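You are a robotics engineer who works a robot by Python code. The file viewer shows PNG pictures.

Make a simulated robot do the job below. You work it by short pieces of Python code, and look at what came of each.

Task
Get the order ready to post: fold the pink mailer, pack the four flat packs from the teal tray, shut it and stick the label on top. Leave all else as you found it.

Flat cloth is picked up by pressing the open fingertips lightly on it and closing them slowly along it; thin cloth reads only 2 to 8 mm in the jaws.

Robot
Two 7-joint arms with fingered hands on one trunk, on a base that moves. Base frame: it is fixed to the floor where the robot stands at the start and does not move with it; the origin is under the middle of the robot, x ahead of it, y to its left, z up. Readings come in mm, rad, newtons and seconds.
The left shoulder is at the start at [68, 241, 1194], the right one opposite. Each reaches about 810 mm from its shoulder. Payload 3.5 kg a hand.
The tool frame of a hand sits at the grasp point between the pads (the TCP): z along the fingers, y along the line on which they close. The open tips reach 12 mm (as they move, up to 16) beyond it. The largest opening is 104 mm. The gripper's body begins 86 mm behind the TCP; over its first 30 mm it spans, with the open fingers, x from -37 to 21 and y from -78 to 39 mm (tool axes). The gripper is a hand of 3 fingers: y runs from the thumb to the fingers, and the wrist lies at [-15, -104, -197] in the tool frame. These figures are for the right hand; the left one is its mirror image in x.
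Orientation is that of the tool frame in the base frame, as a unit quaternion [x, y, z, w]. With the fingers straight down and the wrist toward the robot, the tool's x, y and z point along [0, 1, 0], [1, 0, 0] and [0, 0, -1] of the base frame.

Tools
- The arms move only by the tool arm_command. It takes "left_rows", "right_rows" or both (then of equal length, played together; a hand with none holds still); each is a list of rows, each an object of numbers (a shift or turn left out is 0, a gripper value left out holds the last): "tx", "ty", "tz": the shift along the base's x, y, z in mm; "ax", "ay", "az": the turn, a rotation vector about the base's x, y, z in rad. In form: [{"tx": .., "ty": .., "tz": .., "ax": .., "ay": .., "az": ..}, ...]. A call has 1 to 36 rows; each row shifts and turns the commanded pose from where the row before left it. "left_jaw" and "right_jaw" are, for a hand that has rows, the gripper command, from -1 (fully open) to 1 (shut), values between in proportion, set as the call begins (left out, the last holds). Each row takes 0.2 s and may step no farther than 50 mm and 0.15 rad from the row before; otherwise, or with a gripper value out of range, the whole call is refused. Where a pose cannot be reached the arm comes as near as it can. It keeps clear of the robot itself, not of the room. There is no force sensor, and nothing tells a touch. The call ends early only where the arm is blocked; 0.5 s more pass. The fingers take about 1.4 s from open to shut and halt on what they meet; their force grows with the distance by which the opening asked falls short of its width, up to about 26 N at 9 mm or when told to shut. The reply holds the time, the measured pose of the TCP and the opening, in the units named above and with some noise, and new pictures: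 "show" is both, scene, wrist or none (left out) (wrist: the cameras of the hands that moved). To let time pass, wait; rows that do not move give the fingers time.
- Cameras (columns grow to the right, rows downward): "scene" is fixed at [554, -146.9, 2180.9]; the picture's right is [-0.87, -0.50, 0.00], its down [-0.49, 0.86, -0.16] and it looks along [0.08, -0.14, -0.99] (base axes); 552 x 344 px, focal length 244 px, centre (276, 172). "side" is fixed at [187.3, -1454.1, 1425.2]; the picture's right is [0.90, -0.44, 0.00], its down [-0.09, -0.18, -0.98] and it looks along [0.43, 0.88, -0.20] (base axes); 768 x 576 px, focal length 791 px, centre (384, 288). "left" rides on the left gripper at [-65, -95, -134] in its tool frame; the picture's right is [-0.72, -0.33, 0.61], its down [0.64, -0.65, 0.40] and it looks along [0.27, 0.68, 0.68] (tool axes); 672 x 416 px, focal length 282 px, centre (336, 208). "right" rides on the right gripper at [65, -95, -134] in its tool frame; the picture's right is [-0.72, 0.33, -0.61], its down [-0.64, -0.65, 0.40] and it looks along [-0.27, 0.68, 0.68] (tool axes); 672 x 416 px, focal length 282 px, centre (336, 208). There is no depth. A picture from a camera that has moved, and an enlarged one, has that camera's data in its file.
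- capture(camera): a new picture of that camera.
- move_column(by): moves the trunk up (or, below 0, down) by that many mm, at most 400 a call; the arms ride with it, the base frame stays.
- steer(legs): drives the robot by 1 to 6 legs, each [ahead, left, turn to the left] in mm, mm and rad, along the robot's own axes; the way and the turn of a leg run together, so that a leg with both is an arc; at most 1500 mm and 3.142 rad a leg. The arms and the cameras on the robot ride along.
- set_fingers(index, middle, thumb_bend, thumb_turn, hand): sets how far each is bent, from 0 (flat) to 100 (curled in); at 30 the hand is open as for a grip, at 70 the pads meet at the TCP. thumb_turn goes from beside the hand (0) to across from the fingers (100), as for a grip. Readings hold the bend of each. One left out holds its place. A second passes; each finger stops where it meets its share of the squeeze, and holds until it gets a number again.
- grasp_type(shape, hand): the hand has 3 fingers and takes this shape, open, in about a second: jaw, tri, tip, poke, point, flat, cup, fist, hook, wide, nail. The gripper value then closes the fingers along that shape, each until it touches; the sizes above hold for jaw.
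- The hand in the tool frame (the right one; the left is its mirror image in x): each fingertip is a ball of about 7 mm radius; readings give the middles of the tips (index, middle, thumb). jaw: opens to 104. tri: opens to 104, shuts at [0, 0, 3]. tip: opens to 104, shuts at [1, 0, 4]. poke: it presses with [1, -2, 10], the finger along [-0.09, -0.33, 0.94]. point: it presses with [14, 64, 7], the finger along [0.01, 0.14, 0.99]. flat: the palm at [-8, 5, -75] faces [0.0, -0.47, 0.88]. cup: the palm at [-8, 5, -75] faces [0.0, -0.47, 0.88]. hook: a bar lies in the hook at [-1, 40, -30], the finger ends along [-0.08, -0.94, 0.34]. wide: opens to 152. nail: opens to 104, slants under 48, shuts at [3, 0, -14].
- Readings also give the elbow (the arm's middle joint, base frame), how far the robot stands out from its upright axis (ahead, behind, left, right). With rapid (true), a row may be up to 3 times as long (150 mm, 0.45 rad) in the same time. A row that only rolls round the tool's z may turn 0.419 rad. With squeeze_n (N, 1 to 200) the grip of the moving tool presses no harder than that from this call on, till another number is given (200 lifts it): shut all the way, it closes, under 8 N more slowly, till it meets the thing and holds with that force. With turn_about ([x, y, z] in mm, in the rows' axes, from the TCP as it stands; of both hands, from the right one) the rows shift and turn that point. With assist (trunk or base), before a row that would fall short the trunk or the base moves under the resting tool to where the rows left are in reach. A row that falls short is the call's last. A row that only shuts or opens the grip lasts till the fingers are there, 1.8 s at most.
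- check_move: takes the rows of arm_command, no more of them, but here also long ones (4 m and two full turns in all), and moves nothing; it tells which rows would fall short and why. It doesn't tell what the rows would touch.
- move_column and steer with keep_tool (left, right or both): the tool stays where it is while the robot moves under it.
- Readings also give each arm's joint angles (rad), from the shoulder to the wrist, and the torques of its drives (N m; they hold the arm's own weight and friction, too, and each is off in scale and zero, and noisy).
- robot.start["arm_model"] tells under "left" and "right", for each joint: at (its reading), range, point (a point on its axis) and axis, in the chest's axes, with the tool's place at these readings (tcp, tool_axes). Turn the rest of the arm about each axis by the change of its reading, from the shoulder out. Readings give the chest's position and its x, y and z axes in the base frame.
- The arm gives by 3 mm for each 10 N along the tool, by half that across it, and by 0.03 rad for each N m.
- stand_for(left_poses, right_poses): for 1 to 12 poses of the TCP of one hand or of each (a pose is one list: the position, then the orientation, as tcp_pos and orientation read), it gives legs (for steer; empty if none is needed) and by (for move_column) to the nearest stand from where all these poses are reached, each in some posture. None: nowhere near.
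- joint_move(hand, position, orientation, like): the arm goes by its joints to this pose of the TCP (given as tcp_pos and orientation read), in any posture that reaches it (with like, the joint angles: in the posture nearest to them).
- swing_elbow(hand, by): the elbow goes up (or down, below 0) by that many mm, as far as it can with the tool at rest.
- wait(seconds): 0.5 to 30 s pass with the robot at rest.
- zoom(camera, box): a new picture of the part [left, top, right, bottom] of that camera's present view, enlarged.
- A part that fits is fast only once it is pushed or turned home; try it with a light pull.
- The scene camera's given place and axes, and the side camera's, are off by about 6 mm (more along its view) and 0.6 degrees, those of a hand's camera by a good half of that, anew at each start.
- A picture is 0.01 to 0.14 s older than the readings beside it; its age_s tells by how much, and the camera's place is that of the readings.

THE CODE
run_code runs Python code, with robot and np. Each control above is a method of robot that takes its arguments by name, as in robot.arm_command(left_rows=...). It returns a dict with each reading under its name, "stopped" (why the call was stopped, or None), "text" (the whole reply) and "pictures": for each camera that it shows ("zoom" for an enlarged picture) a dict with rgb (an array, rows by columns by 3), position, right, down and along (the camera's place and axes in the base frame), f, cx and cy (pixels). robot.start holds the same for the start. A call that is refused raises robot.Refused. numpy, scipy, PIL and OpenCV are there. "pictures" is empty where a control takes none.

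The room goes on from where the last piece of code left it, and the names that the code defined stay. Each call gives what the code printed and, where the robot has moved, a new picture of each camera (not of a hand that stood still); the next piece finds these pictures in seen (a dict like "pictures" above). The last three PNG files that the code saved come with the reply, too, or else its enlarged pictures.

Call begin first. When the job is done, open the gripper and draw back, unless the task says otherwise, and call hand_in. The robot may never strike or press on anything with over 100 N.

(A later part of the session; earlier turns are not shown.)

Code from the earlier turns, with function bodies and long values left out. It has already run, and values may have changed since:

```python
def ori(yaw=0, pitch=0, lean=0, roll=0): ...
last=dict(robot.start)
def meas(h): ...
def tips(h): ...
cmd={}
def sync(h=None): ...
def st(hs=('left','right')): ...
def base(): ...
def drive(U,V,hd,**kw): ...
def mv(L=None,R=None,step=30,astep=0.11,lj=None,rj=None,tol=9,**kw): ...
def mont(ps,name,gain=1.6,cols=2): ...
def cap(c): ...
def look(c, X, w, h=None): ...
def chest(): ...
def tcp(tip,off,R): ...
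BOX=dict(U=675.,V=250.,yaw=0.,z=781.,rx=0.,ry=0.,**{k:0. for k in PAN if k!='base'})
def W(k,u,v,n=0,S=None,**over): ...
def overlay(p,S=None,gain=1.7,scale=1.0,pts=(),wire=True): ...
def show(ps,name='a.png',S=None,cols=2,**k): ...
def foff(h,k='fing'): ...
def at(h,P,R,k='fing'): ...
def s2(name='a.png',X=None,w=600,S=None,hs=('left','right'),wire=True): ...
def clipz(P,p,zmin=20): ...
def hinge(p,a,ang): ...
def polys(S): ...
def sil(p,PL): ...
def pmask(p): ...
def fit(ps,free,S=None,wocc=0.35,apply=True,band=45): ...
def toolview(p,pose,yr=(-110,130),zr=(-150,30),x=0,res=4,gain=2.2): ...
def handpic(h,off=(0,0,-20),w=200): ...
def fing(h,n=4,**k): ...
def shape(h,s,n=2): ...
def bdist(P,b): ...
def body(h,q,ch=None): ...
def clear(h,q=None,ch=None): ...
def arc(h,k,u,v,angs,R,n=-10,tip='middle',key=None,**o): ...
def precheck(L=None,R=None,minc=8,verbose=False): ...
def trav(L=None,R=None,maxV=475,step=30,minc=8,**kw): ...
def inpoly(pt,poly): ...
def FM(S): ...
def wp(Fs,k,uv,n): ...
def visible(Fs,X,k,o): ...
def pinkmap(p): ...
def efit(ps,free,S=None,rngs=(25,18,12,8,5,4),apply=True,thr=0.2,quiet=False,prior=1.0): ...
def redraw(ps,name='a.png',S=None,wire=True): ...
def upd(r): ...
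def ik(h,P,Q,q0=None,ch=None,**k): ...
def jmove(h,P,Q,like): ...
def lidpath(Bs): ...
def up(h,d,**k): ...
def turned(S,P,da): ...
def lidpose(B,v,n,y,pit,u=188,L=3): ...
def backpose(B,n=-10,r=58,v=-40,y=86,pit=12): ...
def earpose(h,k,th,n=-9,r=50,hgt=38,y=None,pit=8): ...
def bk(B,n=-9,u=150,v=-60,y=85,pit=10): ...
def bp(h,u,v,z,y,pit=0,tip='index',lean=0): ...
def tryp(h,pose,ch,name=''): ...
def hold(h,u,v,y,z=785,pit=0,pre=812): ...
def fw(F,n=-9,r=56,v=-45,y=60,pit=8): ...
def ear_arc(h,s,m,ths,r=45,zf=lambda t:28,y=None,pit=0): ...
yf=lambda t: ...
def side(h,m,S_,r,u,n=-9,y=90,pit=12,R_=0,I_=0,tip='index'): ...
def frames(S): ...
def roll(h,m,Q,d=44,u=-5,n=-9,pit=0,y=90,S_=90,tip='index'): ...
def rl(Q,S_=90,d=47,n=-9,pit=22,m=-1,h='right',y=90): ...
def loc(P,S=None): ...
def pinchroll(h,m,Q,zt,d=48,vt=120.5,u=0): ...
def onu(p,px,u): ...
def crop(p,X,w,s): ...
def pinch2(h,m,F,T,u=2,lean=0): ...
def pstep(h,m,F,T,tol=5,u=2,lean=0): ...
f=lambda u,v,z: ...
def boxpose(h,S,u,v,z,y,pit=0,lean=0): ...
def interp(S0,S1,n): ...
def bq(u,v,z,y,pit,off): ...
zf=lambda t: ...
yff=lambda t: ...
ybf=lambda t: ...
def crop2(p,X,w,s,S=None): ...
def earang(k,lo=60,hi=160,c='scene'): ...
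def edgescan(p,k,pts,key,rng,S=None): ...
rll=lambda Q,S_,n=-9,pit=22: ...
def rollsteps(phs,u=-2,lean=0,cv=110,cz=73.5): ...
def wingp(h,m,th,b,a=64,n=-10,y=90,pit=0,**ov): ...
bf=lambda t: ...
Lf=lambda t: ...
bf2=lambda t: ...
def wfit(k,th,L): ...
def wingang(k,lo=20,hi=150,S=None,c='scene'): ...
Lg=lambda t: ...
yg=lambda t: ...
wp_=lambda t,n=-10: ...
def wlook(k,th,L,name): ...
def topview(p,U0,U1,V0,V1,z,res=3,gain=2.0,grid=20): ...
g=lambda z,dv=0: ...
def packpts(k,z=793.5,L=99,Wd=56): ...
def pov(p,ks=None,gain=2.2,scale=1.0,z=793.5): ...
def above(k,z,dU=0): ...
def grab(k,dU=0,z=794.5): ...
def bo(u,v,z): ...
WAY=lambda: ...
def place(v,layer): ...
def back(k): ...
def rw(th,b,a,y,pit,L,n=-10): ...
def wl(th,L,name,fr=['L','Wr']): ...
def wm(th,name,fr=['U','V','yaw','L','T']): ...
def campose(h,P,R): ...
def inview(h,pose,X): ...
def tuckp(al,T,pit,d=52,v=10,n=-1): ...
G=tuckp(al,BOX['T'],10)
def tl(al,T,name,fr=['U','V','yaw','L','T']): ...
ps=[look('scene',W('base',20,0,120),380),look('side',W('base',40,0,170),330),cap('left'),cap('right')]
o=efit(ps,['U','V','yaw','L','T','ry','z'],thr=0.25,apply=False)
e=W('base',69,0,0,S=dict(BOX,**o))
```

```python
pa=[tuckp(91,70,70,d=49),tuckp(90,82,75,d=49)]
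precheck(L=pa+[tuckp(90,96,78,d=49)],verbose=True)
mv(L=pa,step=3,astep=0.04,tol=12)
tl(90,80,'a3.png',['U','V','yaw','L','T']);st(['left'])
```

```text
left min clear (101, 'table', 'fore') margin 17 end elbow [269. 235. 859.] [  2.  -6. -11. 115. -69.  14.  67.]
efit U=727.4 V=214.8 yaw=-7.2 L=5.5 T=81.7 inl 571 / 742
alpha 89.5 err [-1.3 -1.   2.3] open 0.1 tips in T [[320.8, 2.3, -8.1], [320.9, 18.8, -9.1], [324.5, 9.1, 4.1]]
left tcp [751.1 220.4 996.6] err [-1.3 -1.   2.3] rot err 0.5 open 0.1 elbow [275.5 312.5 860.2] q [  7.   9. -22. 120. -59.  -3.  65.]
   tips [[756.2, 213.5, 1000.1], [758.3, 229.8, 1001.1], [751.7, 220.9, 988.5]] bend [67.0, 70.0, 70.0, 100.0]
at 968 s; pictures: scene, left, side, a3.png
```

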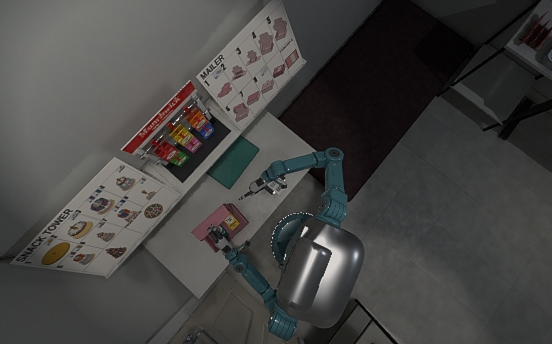

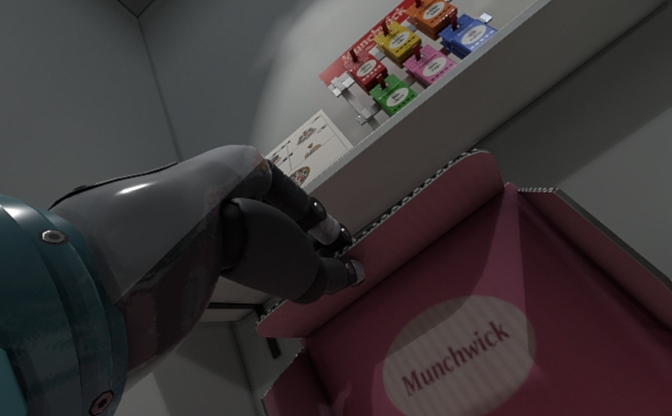

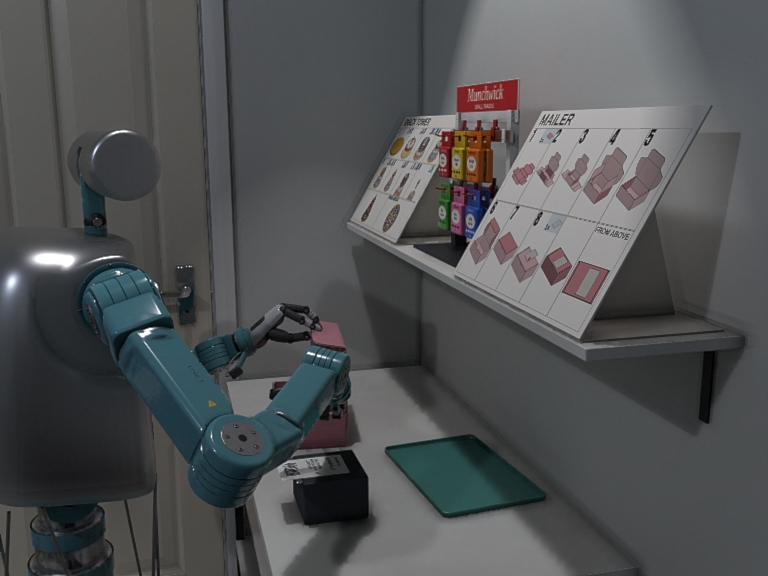

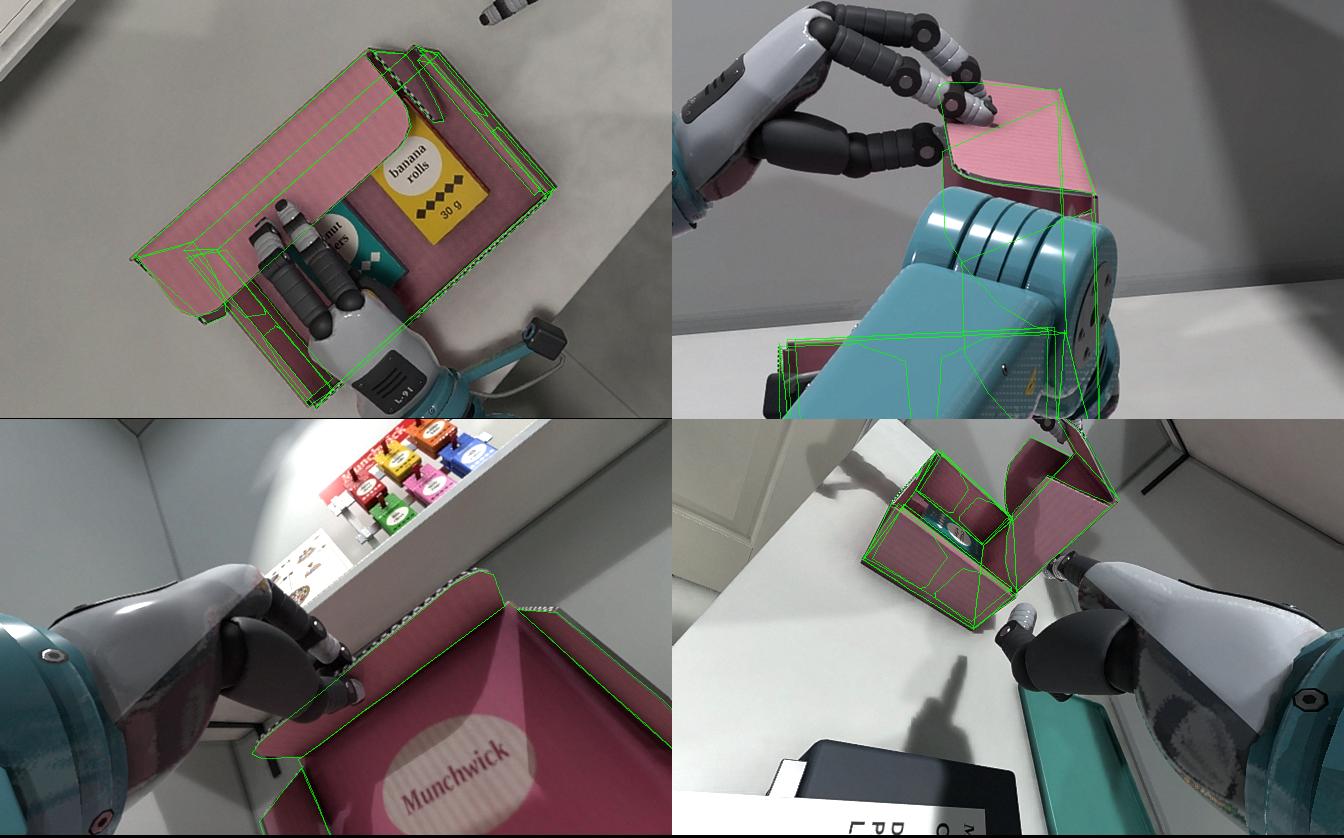

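```python
mv(L=[tuckp(90,94,75,d=48.5)],step=3,astep=0.04,tol=12)
tl(90,94,'a3.png',['U','V','yaw','L','T'])
mv(L=[tuckp(91,78,70,d=49),tuckp(93,62,60,d=49),tuckp(94,56,55,d=49)],step=4,astep=0.05,tol=12)
mv(L=[(None,)]*4,lj=1-40/52,tol=12)
P,R=cmd['left'];mv(L=(P-R[:,2]*55,R),step=12)
tl(95,55,'b3.png',['U','V','yaw','L','T'])
```

```text
efit U=727.5 V=215.0 yaw=-7.2 L=5.1 T=93.9 inl 567 / 731
alpha 89.9 err [-0.7 -1.4  3.8] open 0.1 tips in T [[319.2, 2.0, -8.9], [319.1, 18.5, -9.9], [325.4, 8.9, 2.4]]
efit U=727.5 V=214.7 yaw=-7.1 L=0.4 T=58.5 inl 526 / 742
alpha 94.6 err [-0.4 -0.7  0.6] open 38.3 tips in T [[379.1, 3.0, -27.7], [379.5, 20.0, -28.1], [379.5, 9.5, 26.4]]
at 975 s; pictures: scene, left, side, a3.png, b3.png
```

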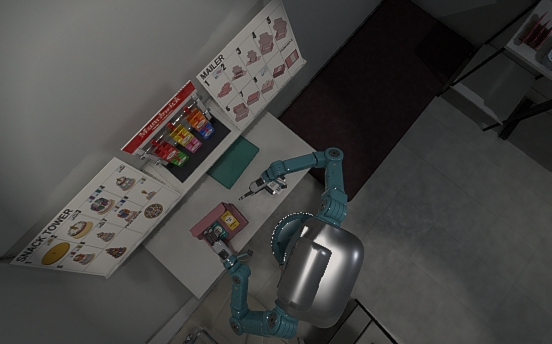

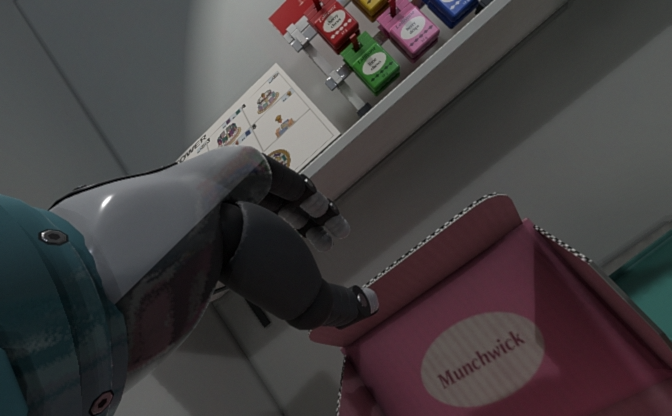

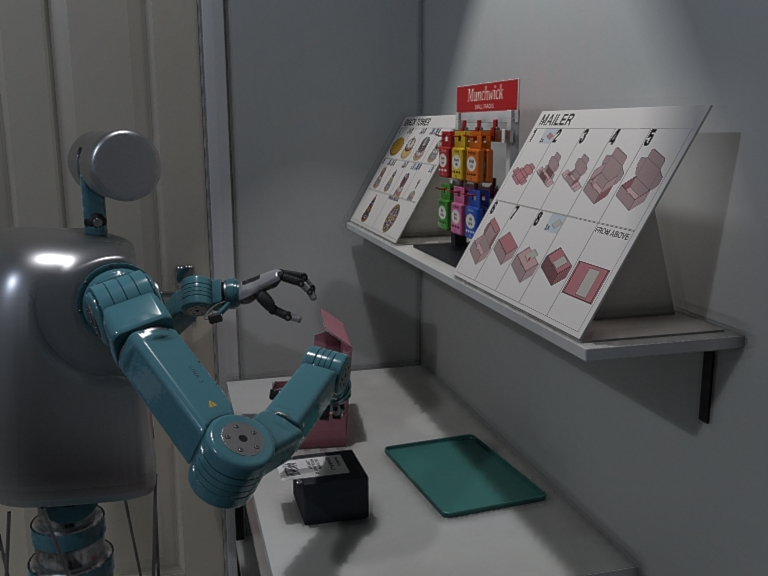

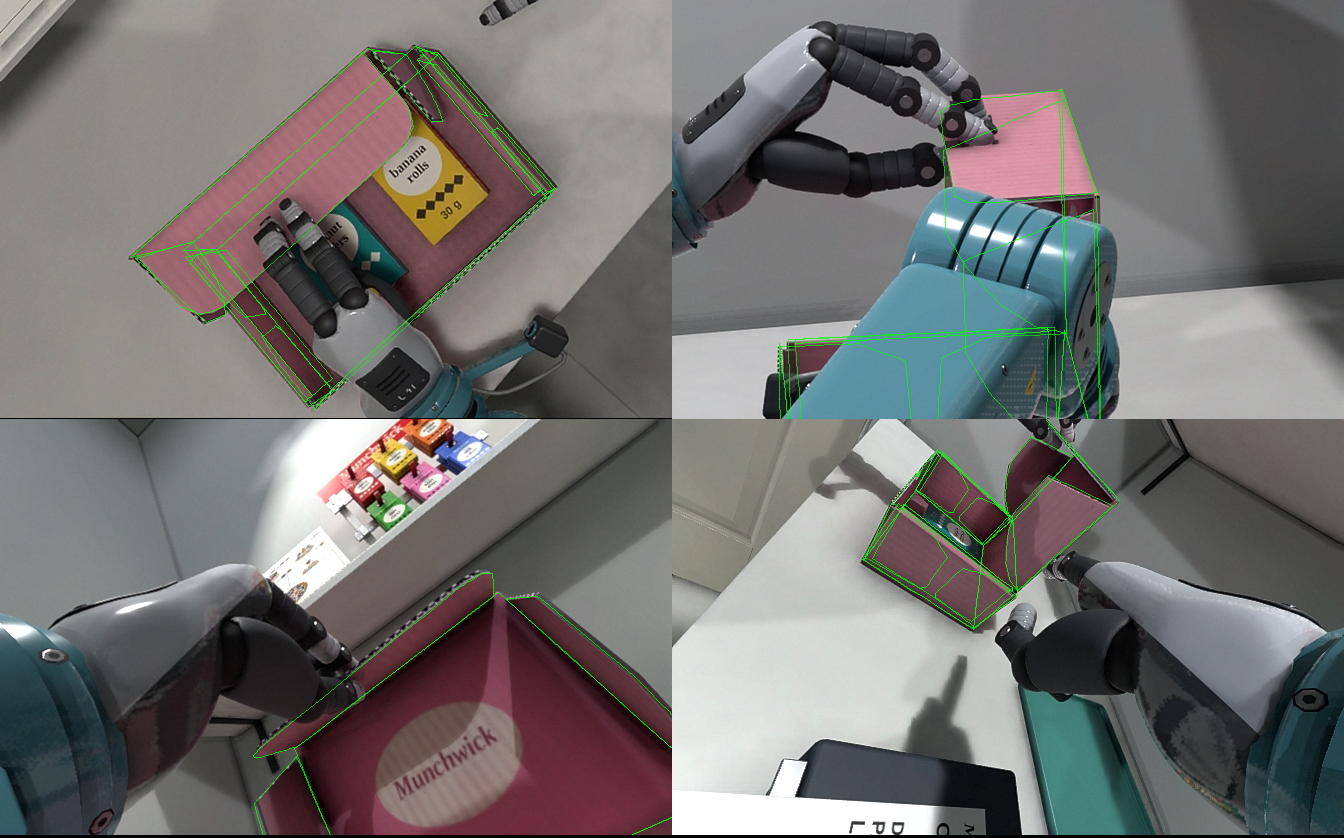

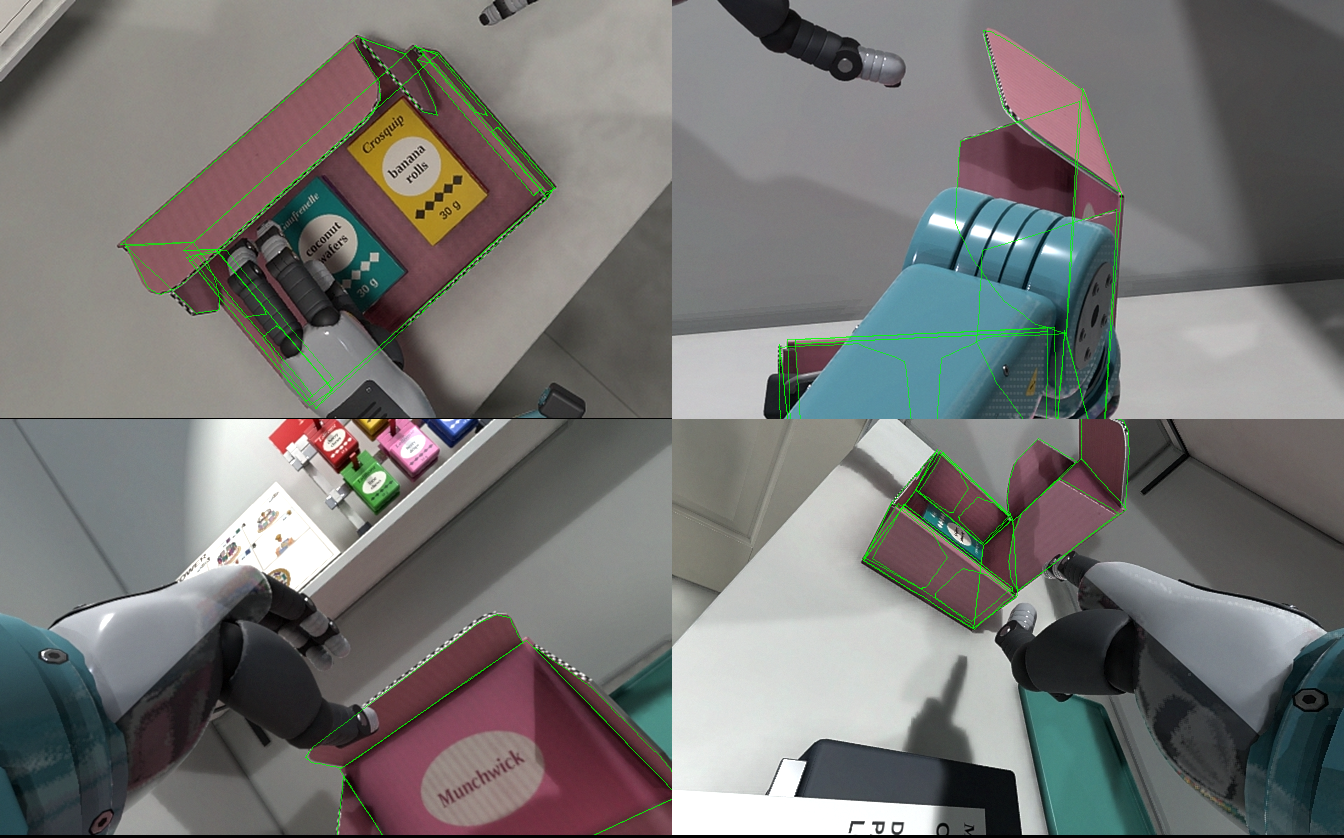

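```python
def thp(al,T,pit,d=44,v=0,n=-10.5,off=None):
    S=dict(BOX,L=180-BOX['B']-al,T=T);R=ori(BOX['yaw'],pit)
    return (tcp(W('T',274+d,v,n,S=S),OT if off is None else off,R),R)
mv(L=[(None,)]*3,lj=1-61/52)
OT=foff('left','thumb');print(OT,last['left_fingertips'])
G=thp(94.6,58.5,2,46,n=-22)
pa=[(W('base',10,5,305),ori(BOX['yaw'],30)),(W('base',60,0,300),ori(BOX['yaw'],10)),(G[0]+[0,0,20],G[1]),G]
path=[thp(94.6,58.5,2,46),thp(80,63,2,46),thp(65,64,2,45),thp(50,64,2,44),thp(40,66,4,44),thp(36,82,10,42),thp(34,96,16,40),thp(22.5,96,24,40)]
precheck(L=pa+path,verbose=True)
for p in path: print(loc(p[0]).round(),loc(p[0]+p[1]@foff('left')).round())
mv(L=pa,step=15,astep=0.09)
tl(94.6,58.5,'a3.png');st(['left'])
```

```text
[ -0.5 -37.4   3.1] [[-5.6, 36.6, 3.1], [10.5, 37.1, 4.1], [-0.5, -37.4, 3.1]]
left min clear (31, 'handle', 'elbow') margin 4 end elbow [351. 464. 939.] [ 35.  37. -53. 134.   2. -69.  48.]
[[ 92.   0. 244.]] [[129.   3. 242.]]
[[ 48.   0. 231.]] [[ 85.   3. 228.]]
[[ 11.   0. 208.]] [[ 48.   3. 206.]]
[[-19.   0. 177.]] [[ 18.   3. 175.]]
[[-35.   0. 153.]] [[  2.   3. 152.]]
[[-34.   0. 136.]] [[  3.   3. 139.]]
[[-29.   0. 129.]] [[  8.   3. 135.]]
[[-37.   0. 105.]] [[ -2.   3. 116.]]
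efit U=727.6 V=214.8 yaw=-7.1 L=0.7 T=57.6 inl 525 / 746
alpha 94.3 err [-0.4 -1.4  0.6] open 59.5 tips in T [[262.6, -6.6, -68.6], [261.6, 9.5, -68.0], [320.2, -1.6, -22.1]]
left tcp [ 825.4  201.6 1035.2] err [-0.4 -1.4  0.6] rot err 0.4 open 59.5 elbow [ 538.6  386.6 1077.5] q [ 81.  12. -49.  90.  43. -93.  33.]
   tips [[861.1, 191.5, 1033.5], [863.6, 207.4, 1032.5], [788.3, 205.6, 1030.7]] bend [47.0, 47.0, 47.0, 100.0]
at 979 s; pictures: scene, left, side, a3.png
```

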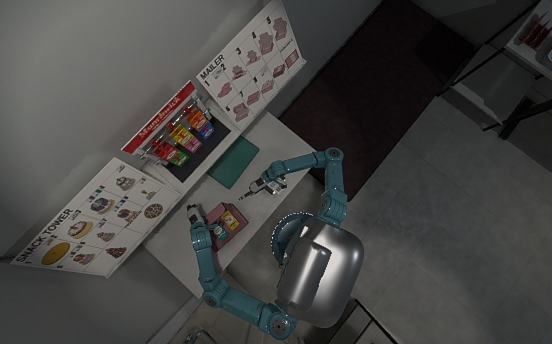

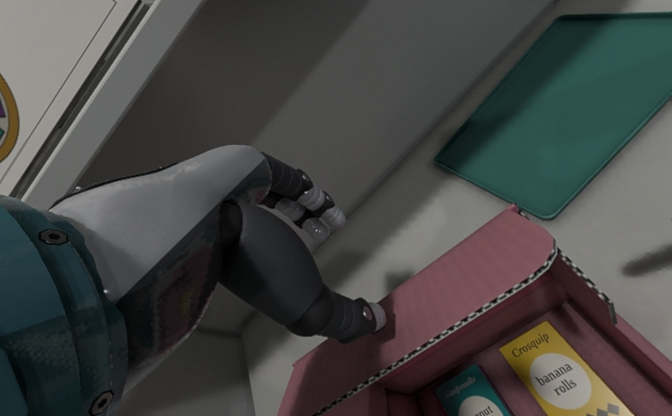

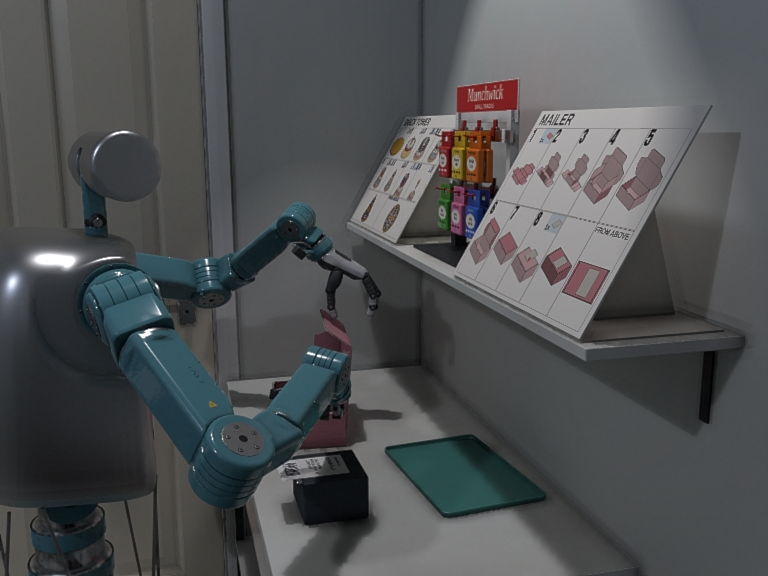

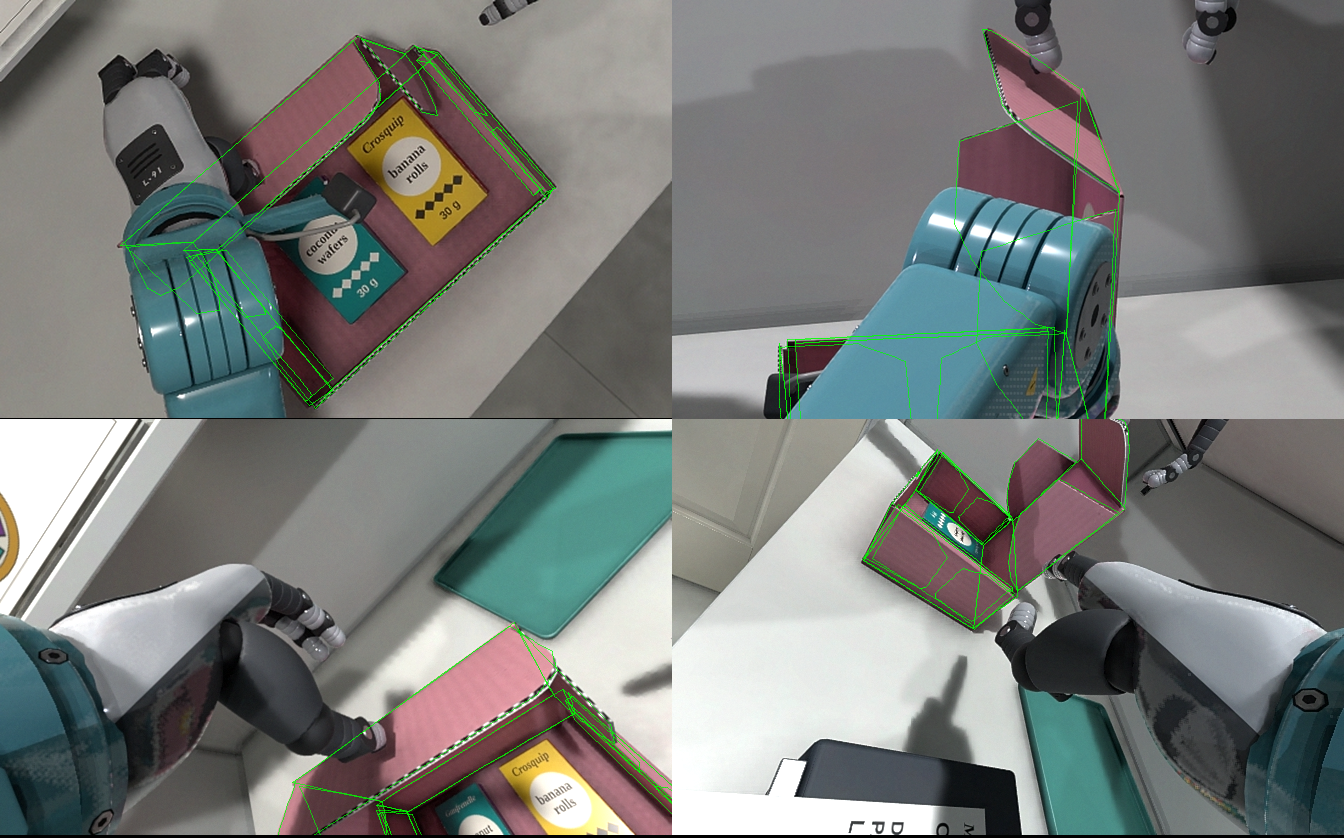

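```python
mv(L=[pa[2],pa[1]],step=20)
b_,h_=base();drive(b_[0]-55,b_[1]-10,np.degrees(h_))
upd(robot.move_column(by=50));sync();st()
print(chest()[0])
precheck(L=pa[1:]+path,verbose=True)
BS=lambda u,z=58,v=-35:(W('base',u,v,z),ori(BOX['yaw']+87,0))
tryp('right',BS(86),chest())
```

```text
base [202.    8.6] 15.038817227376516
left tcp [ 733.6  195.6 1131.9] err [0. 0. 0.] rot err 0.0 open 59.5 elbow [ 460.9  376.1 1112.5] q [ 74.  13. -40. 102.  37. -98.  32.]
   tips [[769.1, 185.4, 1135.3], [771.9, 201.3, 1134.3], [697.5, 199.7, 1122.3]] bend [47.0, 47.0, 47.0, 100.0]
right tcp [676.8 -59.  923.3] err [0. 0. 0.] rot err 0.0 open 50.5 elbow [ 468.7 -423.  1054.4] q [ 27.  58. -30. 121.  72. -50. -15.]
   tips [[696.9, 26.2, 971.5], [678.3, -82.1, 977.7], [669.4, -31.2, 957.0]] bend [0.0, 100.0, 98.0, 88.0]
[ 245.5   20.7 1213.6]
left min clear (49, 'shelf', 'palm') margin 21 end elbow [295. 417. 970.] [ 31.  29. -47. 113.   4. -54.  39.]
 margin 21 (105, 'shelf', 'fore') q [ 73.  -2. -63.  27.  82. -53. -50.] elbow [ 586.  -98. 1100.] wrist in chest [ 570. -101. -108.]
at 983 s; pictures: scene, right, left, side
```

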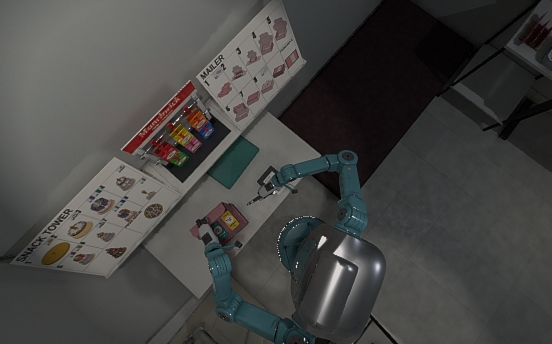

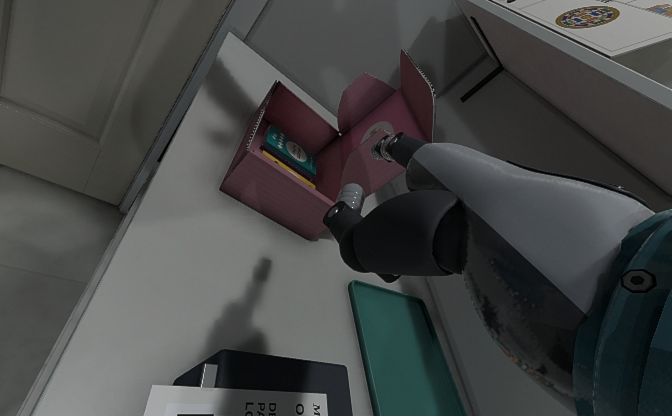

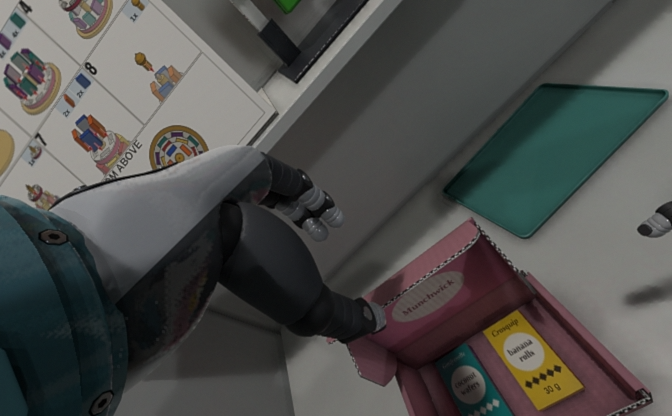

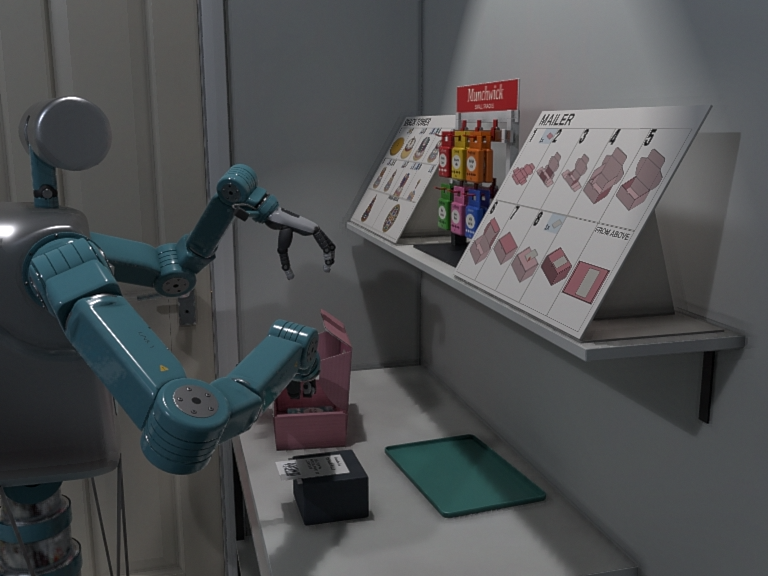

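```python
b_,h_=base();drive(b_[0]+22,b_[1]+5,np.degrees(h_))
tryp('right',BS(86),chest());precheck(L=pa[1:]+path,verbose=True)
mv(L=pa[1:],step=15,astep=0.09)
mv(L=thp(94.4,58,2,46),step=4)
mv(L=[thp(87,61,2,46),thp(80,63,2,46),thp(72,64,2,45.5),thp(65,64,2,45)],step=6,tol=12)
def tl(al,T,name,fr=['U','V','yaw','L','T'],w=330):
    BOX.update(L=180-BOX['B']-al,T=T)
    ps=[look('scene',W('base',0,0,100),w+30),look('side',W('base',0,0,110),w),cap('left'),cap('right')]
    efit(ps,fr,thr=0.25);Fm=frames(BOX);t=tips('left')
    print('alpha %.1f'%(180-BOX['B']-BOX['L']),'err',(meas('left')[0]-cmd['left'][0]).round(1),'thumb in T',(np.linalg.inv(Fm['T'])@np.r_[t[2],1])[:3].round(1),'fingers in L',[(np.linalg.inv(Fm['L'])@np.r_[a,1])[:3].round(1).tolist() for a in t[:2]],'tuck tip',loc(W('T',338.7,0,-2)).round(1))
    ims=[overlay(p,gain=1.8,scale=672/p['rgb'].shape[1]) for p in ps];ims[1]=ims[1].crop((0,42,672,461));mont(ims,name);return ps
tl(65,64,'a3.png');
```

```text
base [222.  20.] 14.924225668350351
 margin 27 (105, 'shelf', 'fore') q [ 66.   4. -57.  46.  70. -57. -38.] elbow [ 606. -130. 1068.] wrist in chest [ 547. -100. -110.]
left min clear (49, 'shelf', 'palm') margin 21 end elbow [304. 428. 968.] [ 29.  31. -48. 118.   1. -56.  42.]
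efit U=726.1 V=214.9 yaw=-6.9 L=30.3 T=65.4 inl 461 / 657
alpha 64.7 err [-1.4 -0.2  0.7] thumb in T [317.9  -0.2 -12.8] fingers in L [[274.7, -5.5, -33.4], [273.6, 10.6, -33.5]] tuck tip [[-46.8  -0.  193.1]]
at 991 s; pictures: scene, right, left, side, a3.png
```

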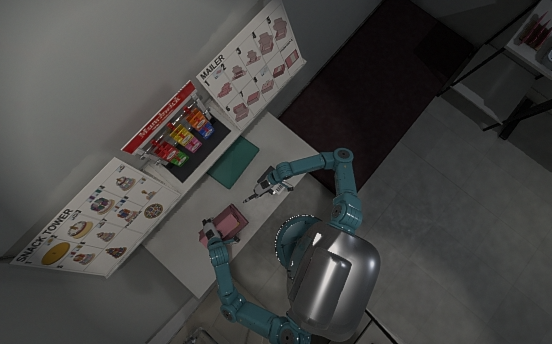

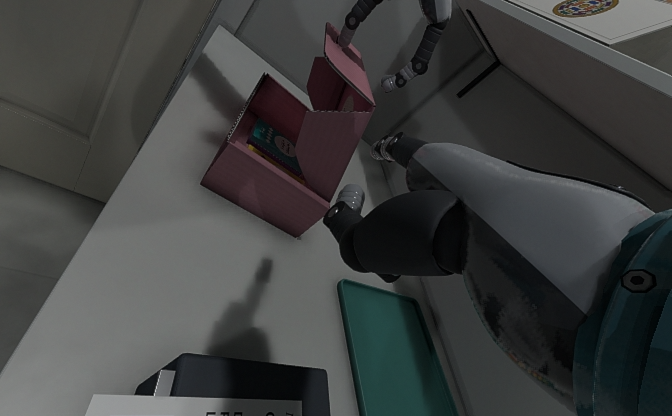

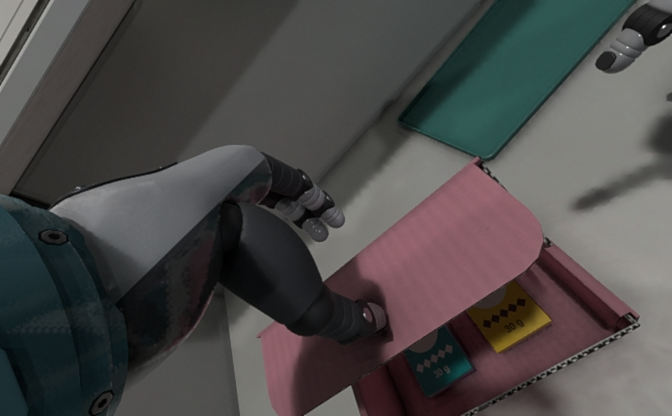

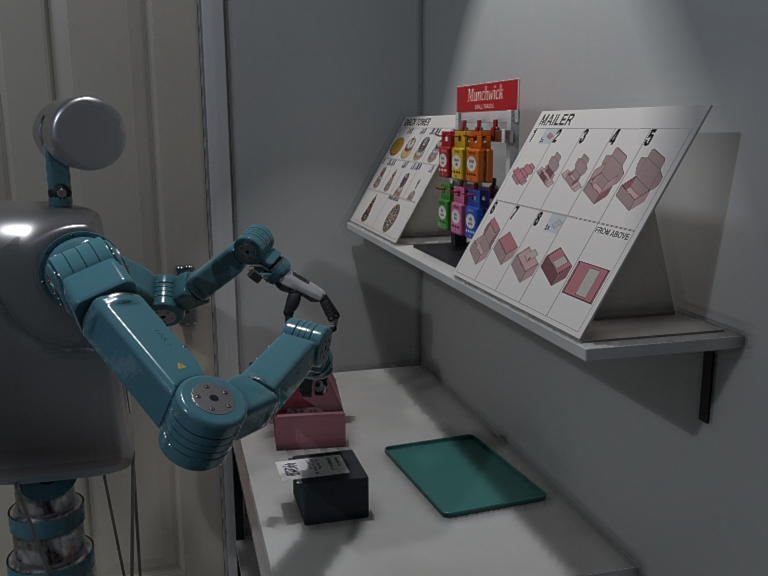

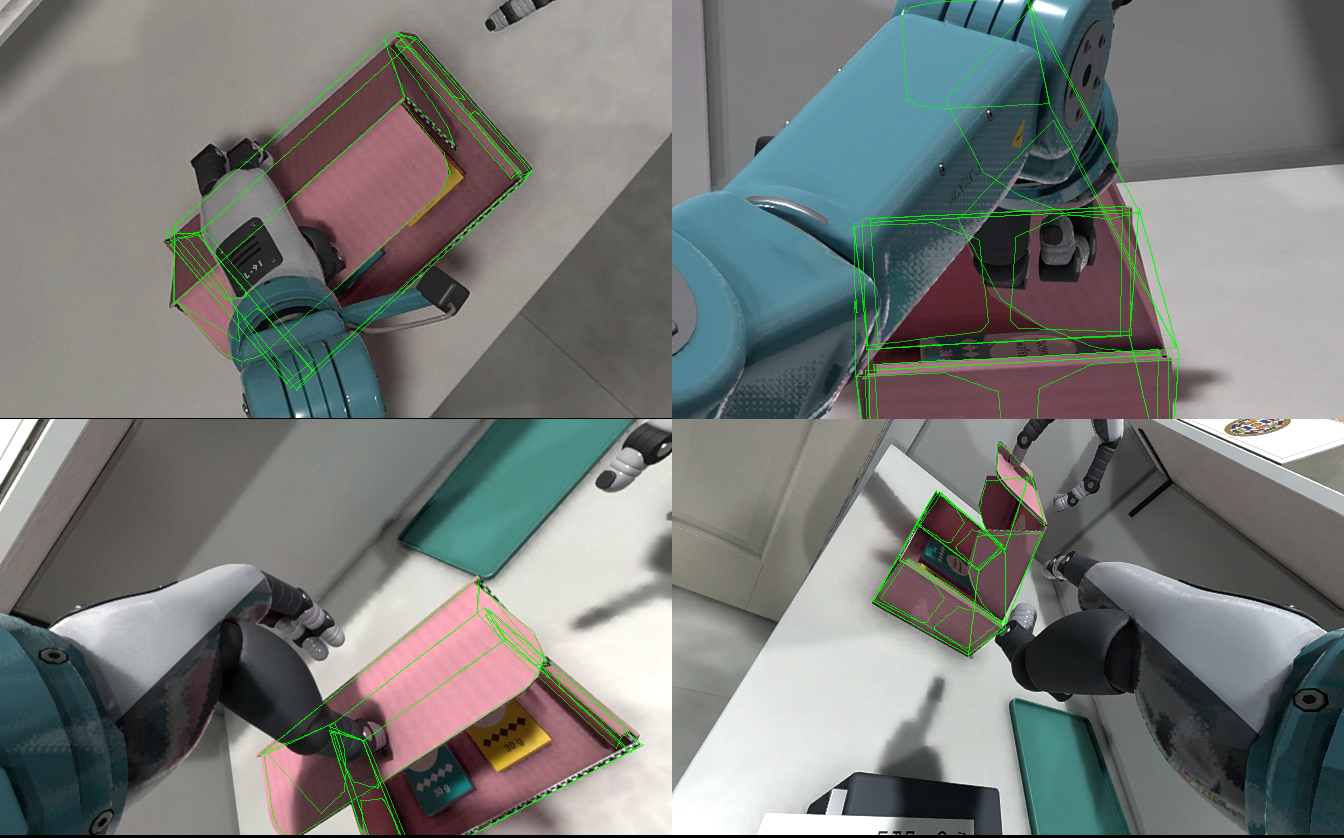

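```python
def tl(al,T,name,fr=['U','V','yaw','B','L','T'],w=330):
    BOX.update(L=180-BOX['B']-al,T=T)
    ps=[look('scene',W('base',0,0,100),w+30),look('side',W('base',0,0,90),w),cap('left'),cap('right')]
    efit(ps,fr,thr=0.25);Fm=frames(BOX);t=tips('left')
    print('alpha %.1f'%(180-BOX['B']-BOX['L']),'err',(meas('left')[0]-cmd['left'][0]).round(1),'thumb in T',(np.linalg.inv(Fm['T'])@np.r_[t[2],1])[:3].round(1),'fingers in L',[(np.linalg.inv(Fm['L'])@np.r_[a,1])[:3].round(1).tolist() for a in t[:2]],'tuck tip',loc(W('T',338.7,0,-2)).round(1))
    ims=[overlay(p,gain=1.8,scale=672/p['rgb'].shape[1]) for p in ps];ims[1]=ims[1].crop((0,42,672,461));mont(ims,name);return ps
tl(65,64,'a3.png');
mv(L=[thp(58,65,2,45,n=-12),thp(51,65,2,45,n=-12),thp(44,66,3,45,n=-11.5)],step=5,tol=12)
tl(44,66,'b3.png');
```

```text
efit U=727.5 V=214.6 yaw=-7.1 B=91.3 L=21.7 T=69.4 inl 574 / 790
alpha 67.0 err [-1.4 -0.2  0.7] thumb in T [316.1  -0.2 -11.6] fingers in L [[273.2, -5.2, -33.8], [272.1, 10.9, -33.9]] tuck tip [[-49.7   0.  193.6]]
efit U=727.1 V=215.0 yaw=-7.1 B=91.4 L=42.0 T=72.7 inl 646 / 799
alpha 46.6 err [-1.1 -1.1  2.3] thumb in T [319.2  -1.6 -12.8] fingers in L [[256.2, -7.1, -11.3], [255.9, 9.9, -10.6]] tuck tip [[-83.8  -0.  141.7]]
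at 995 s; pictures: scene, left, side, a3.png, b3.png
```

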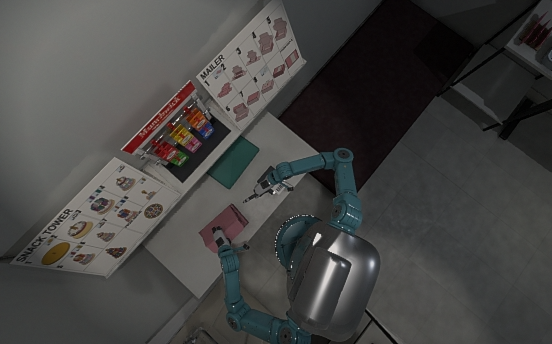

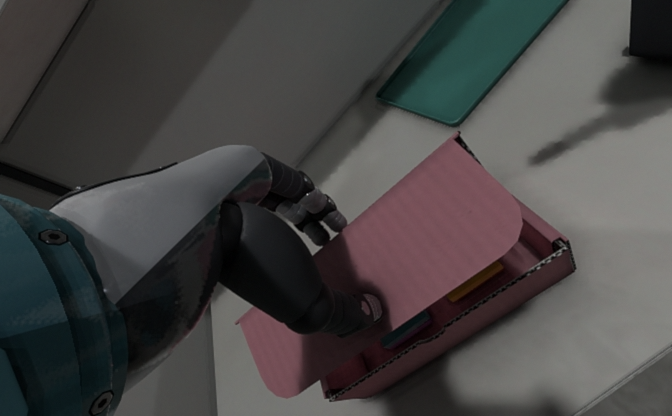

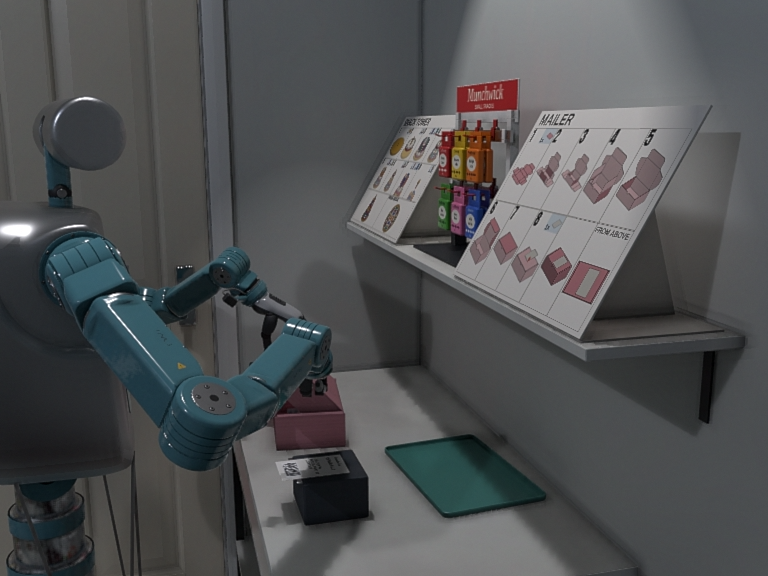

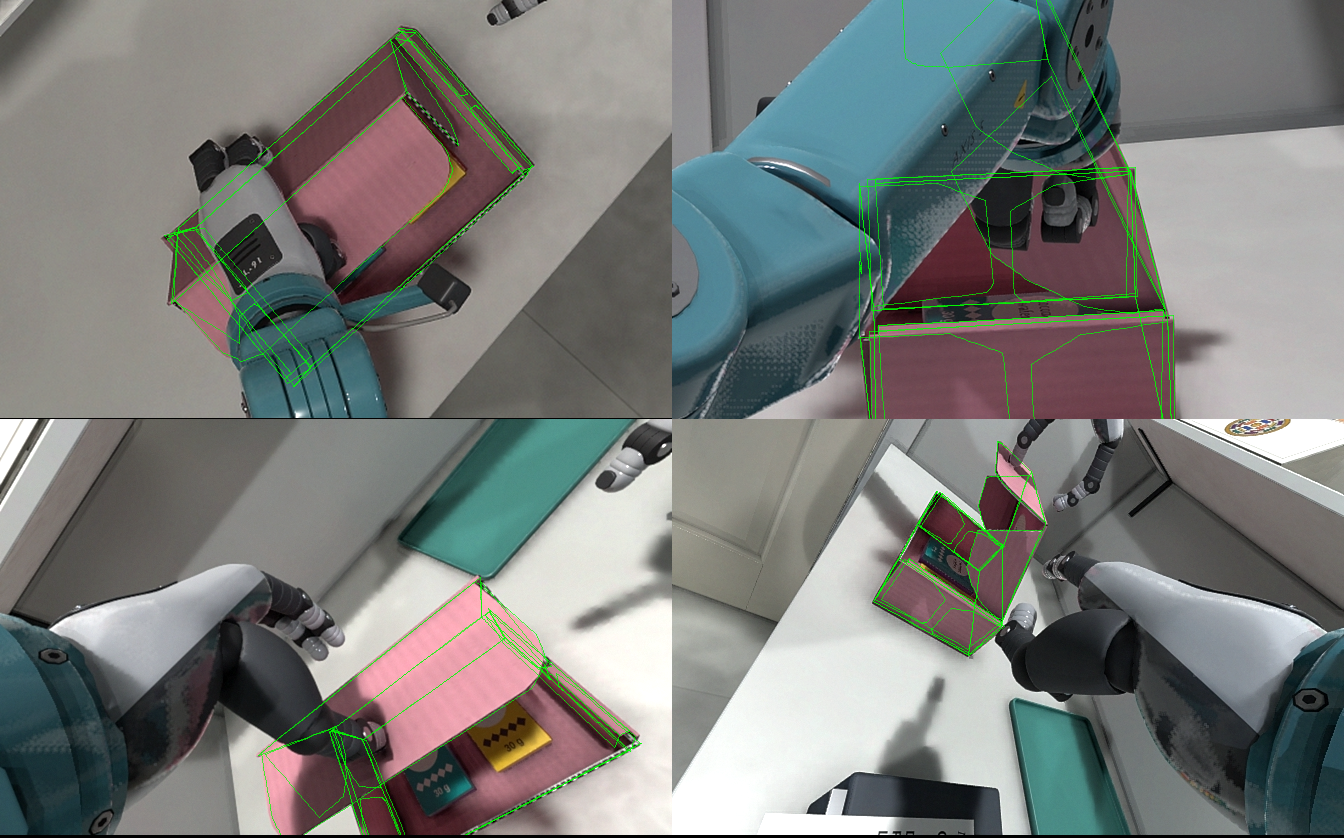

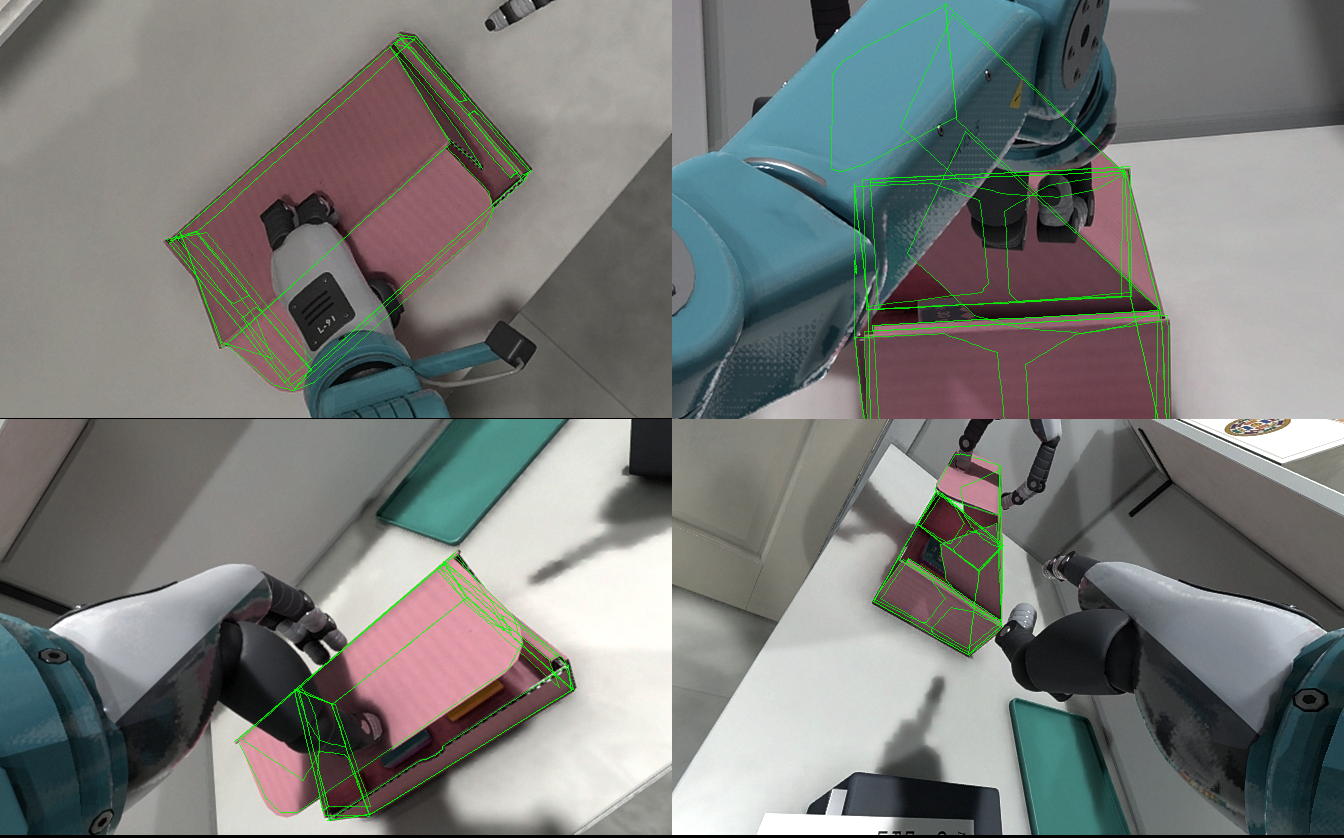

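```python
mv(L=[thp(45,77,6,45,n=-12.5),thp(43,84,10,44,n=-12),thp(41,90,13,43,n=-11.5)],step=3,astep=0.04,tol=12)
tl(41,89,'a3.png',['U','V','yaw','B','L','T','F']);
```

```text
efit U=727.1 V=215.0 yaw=-7.0 B=91.6 L=48.4 T=81.1 F=87.3 inl 587 / 753
alpha 40.0 err [-2.6 -1.4  1.3] thumb in T [318.9  -1.6 -10.4] fingers in L [[242.0, -7.6, -19.2], [242.7, 10.4, -18.0]] tuck tip [[-85.7   0.  116.1]]
at 997 s; pictures: scene, left, side, a3.png
```

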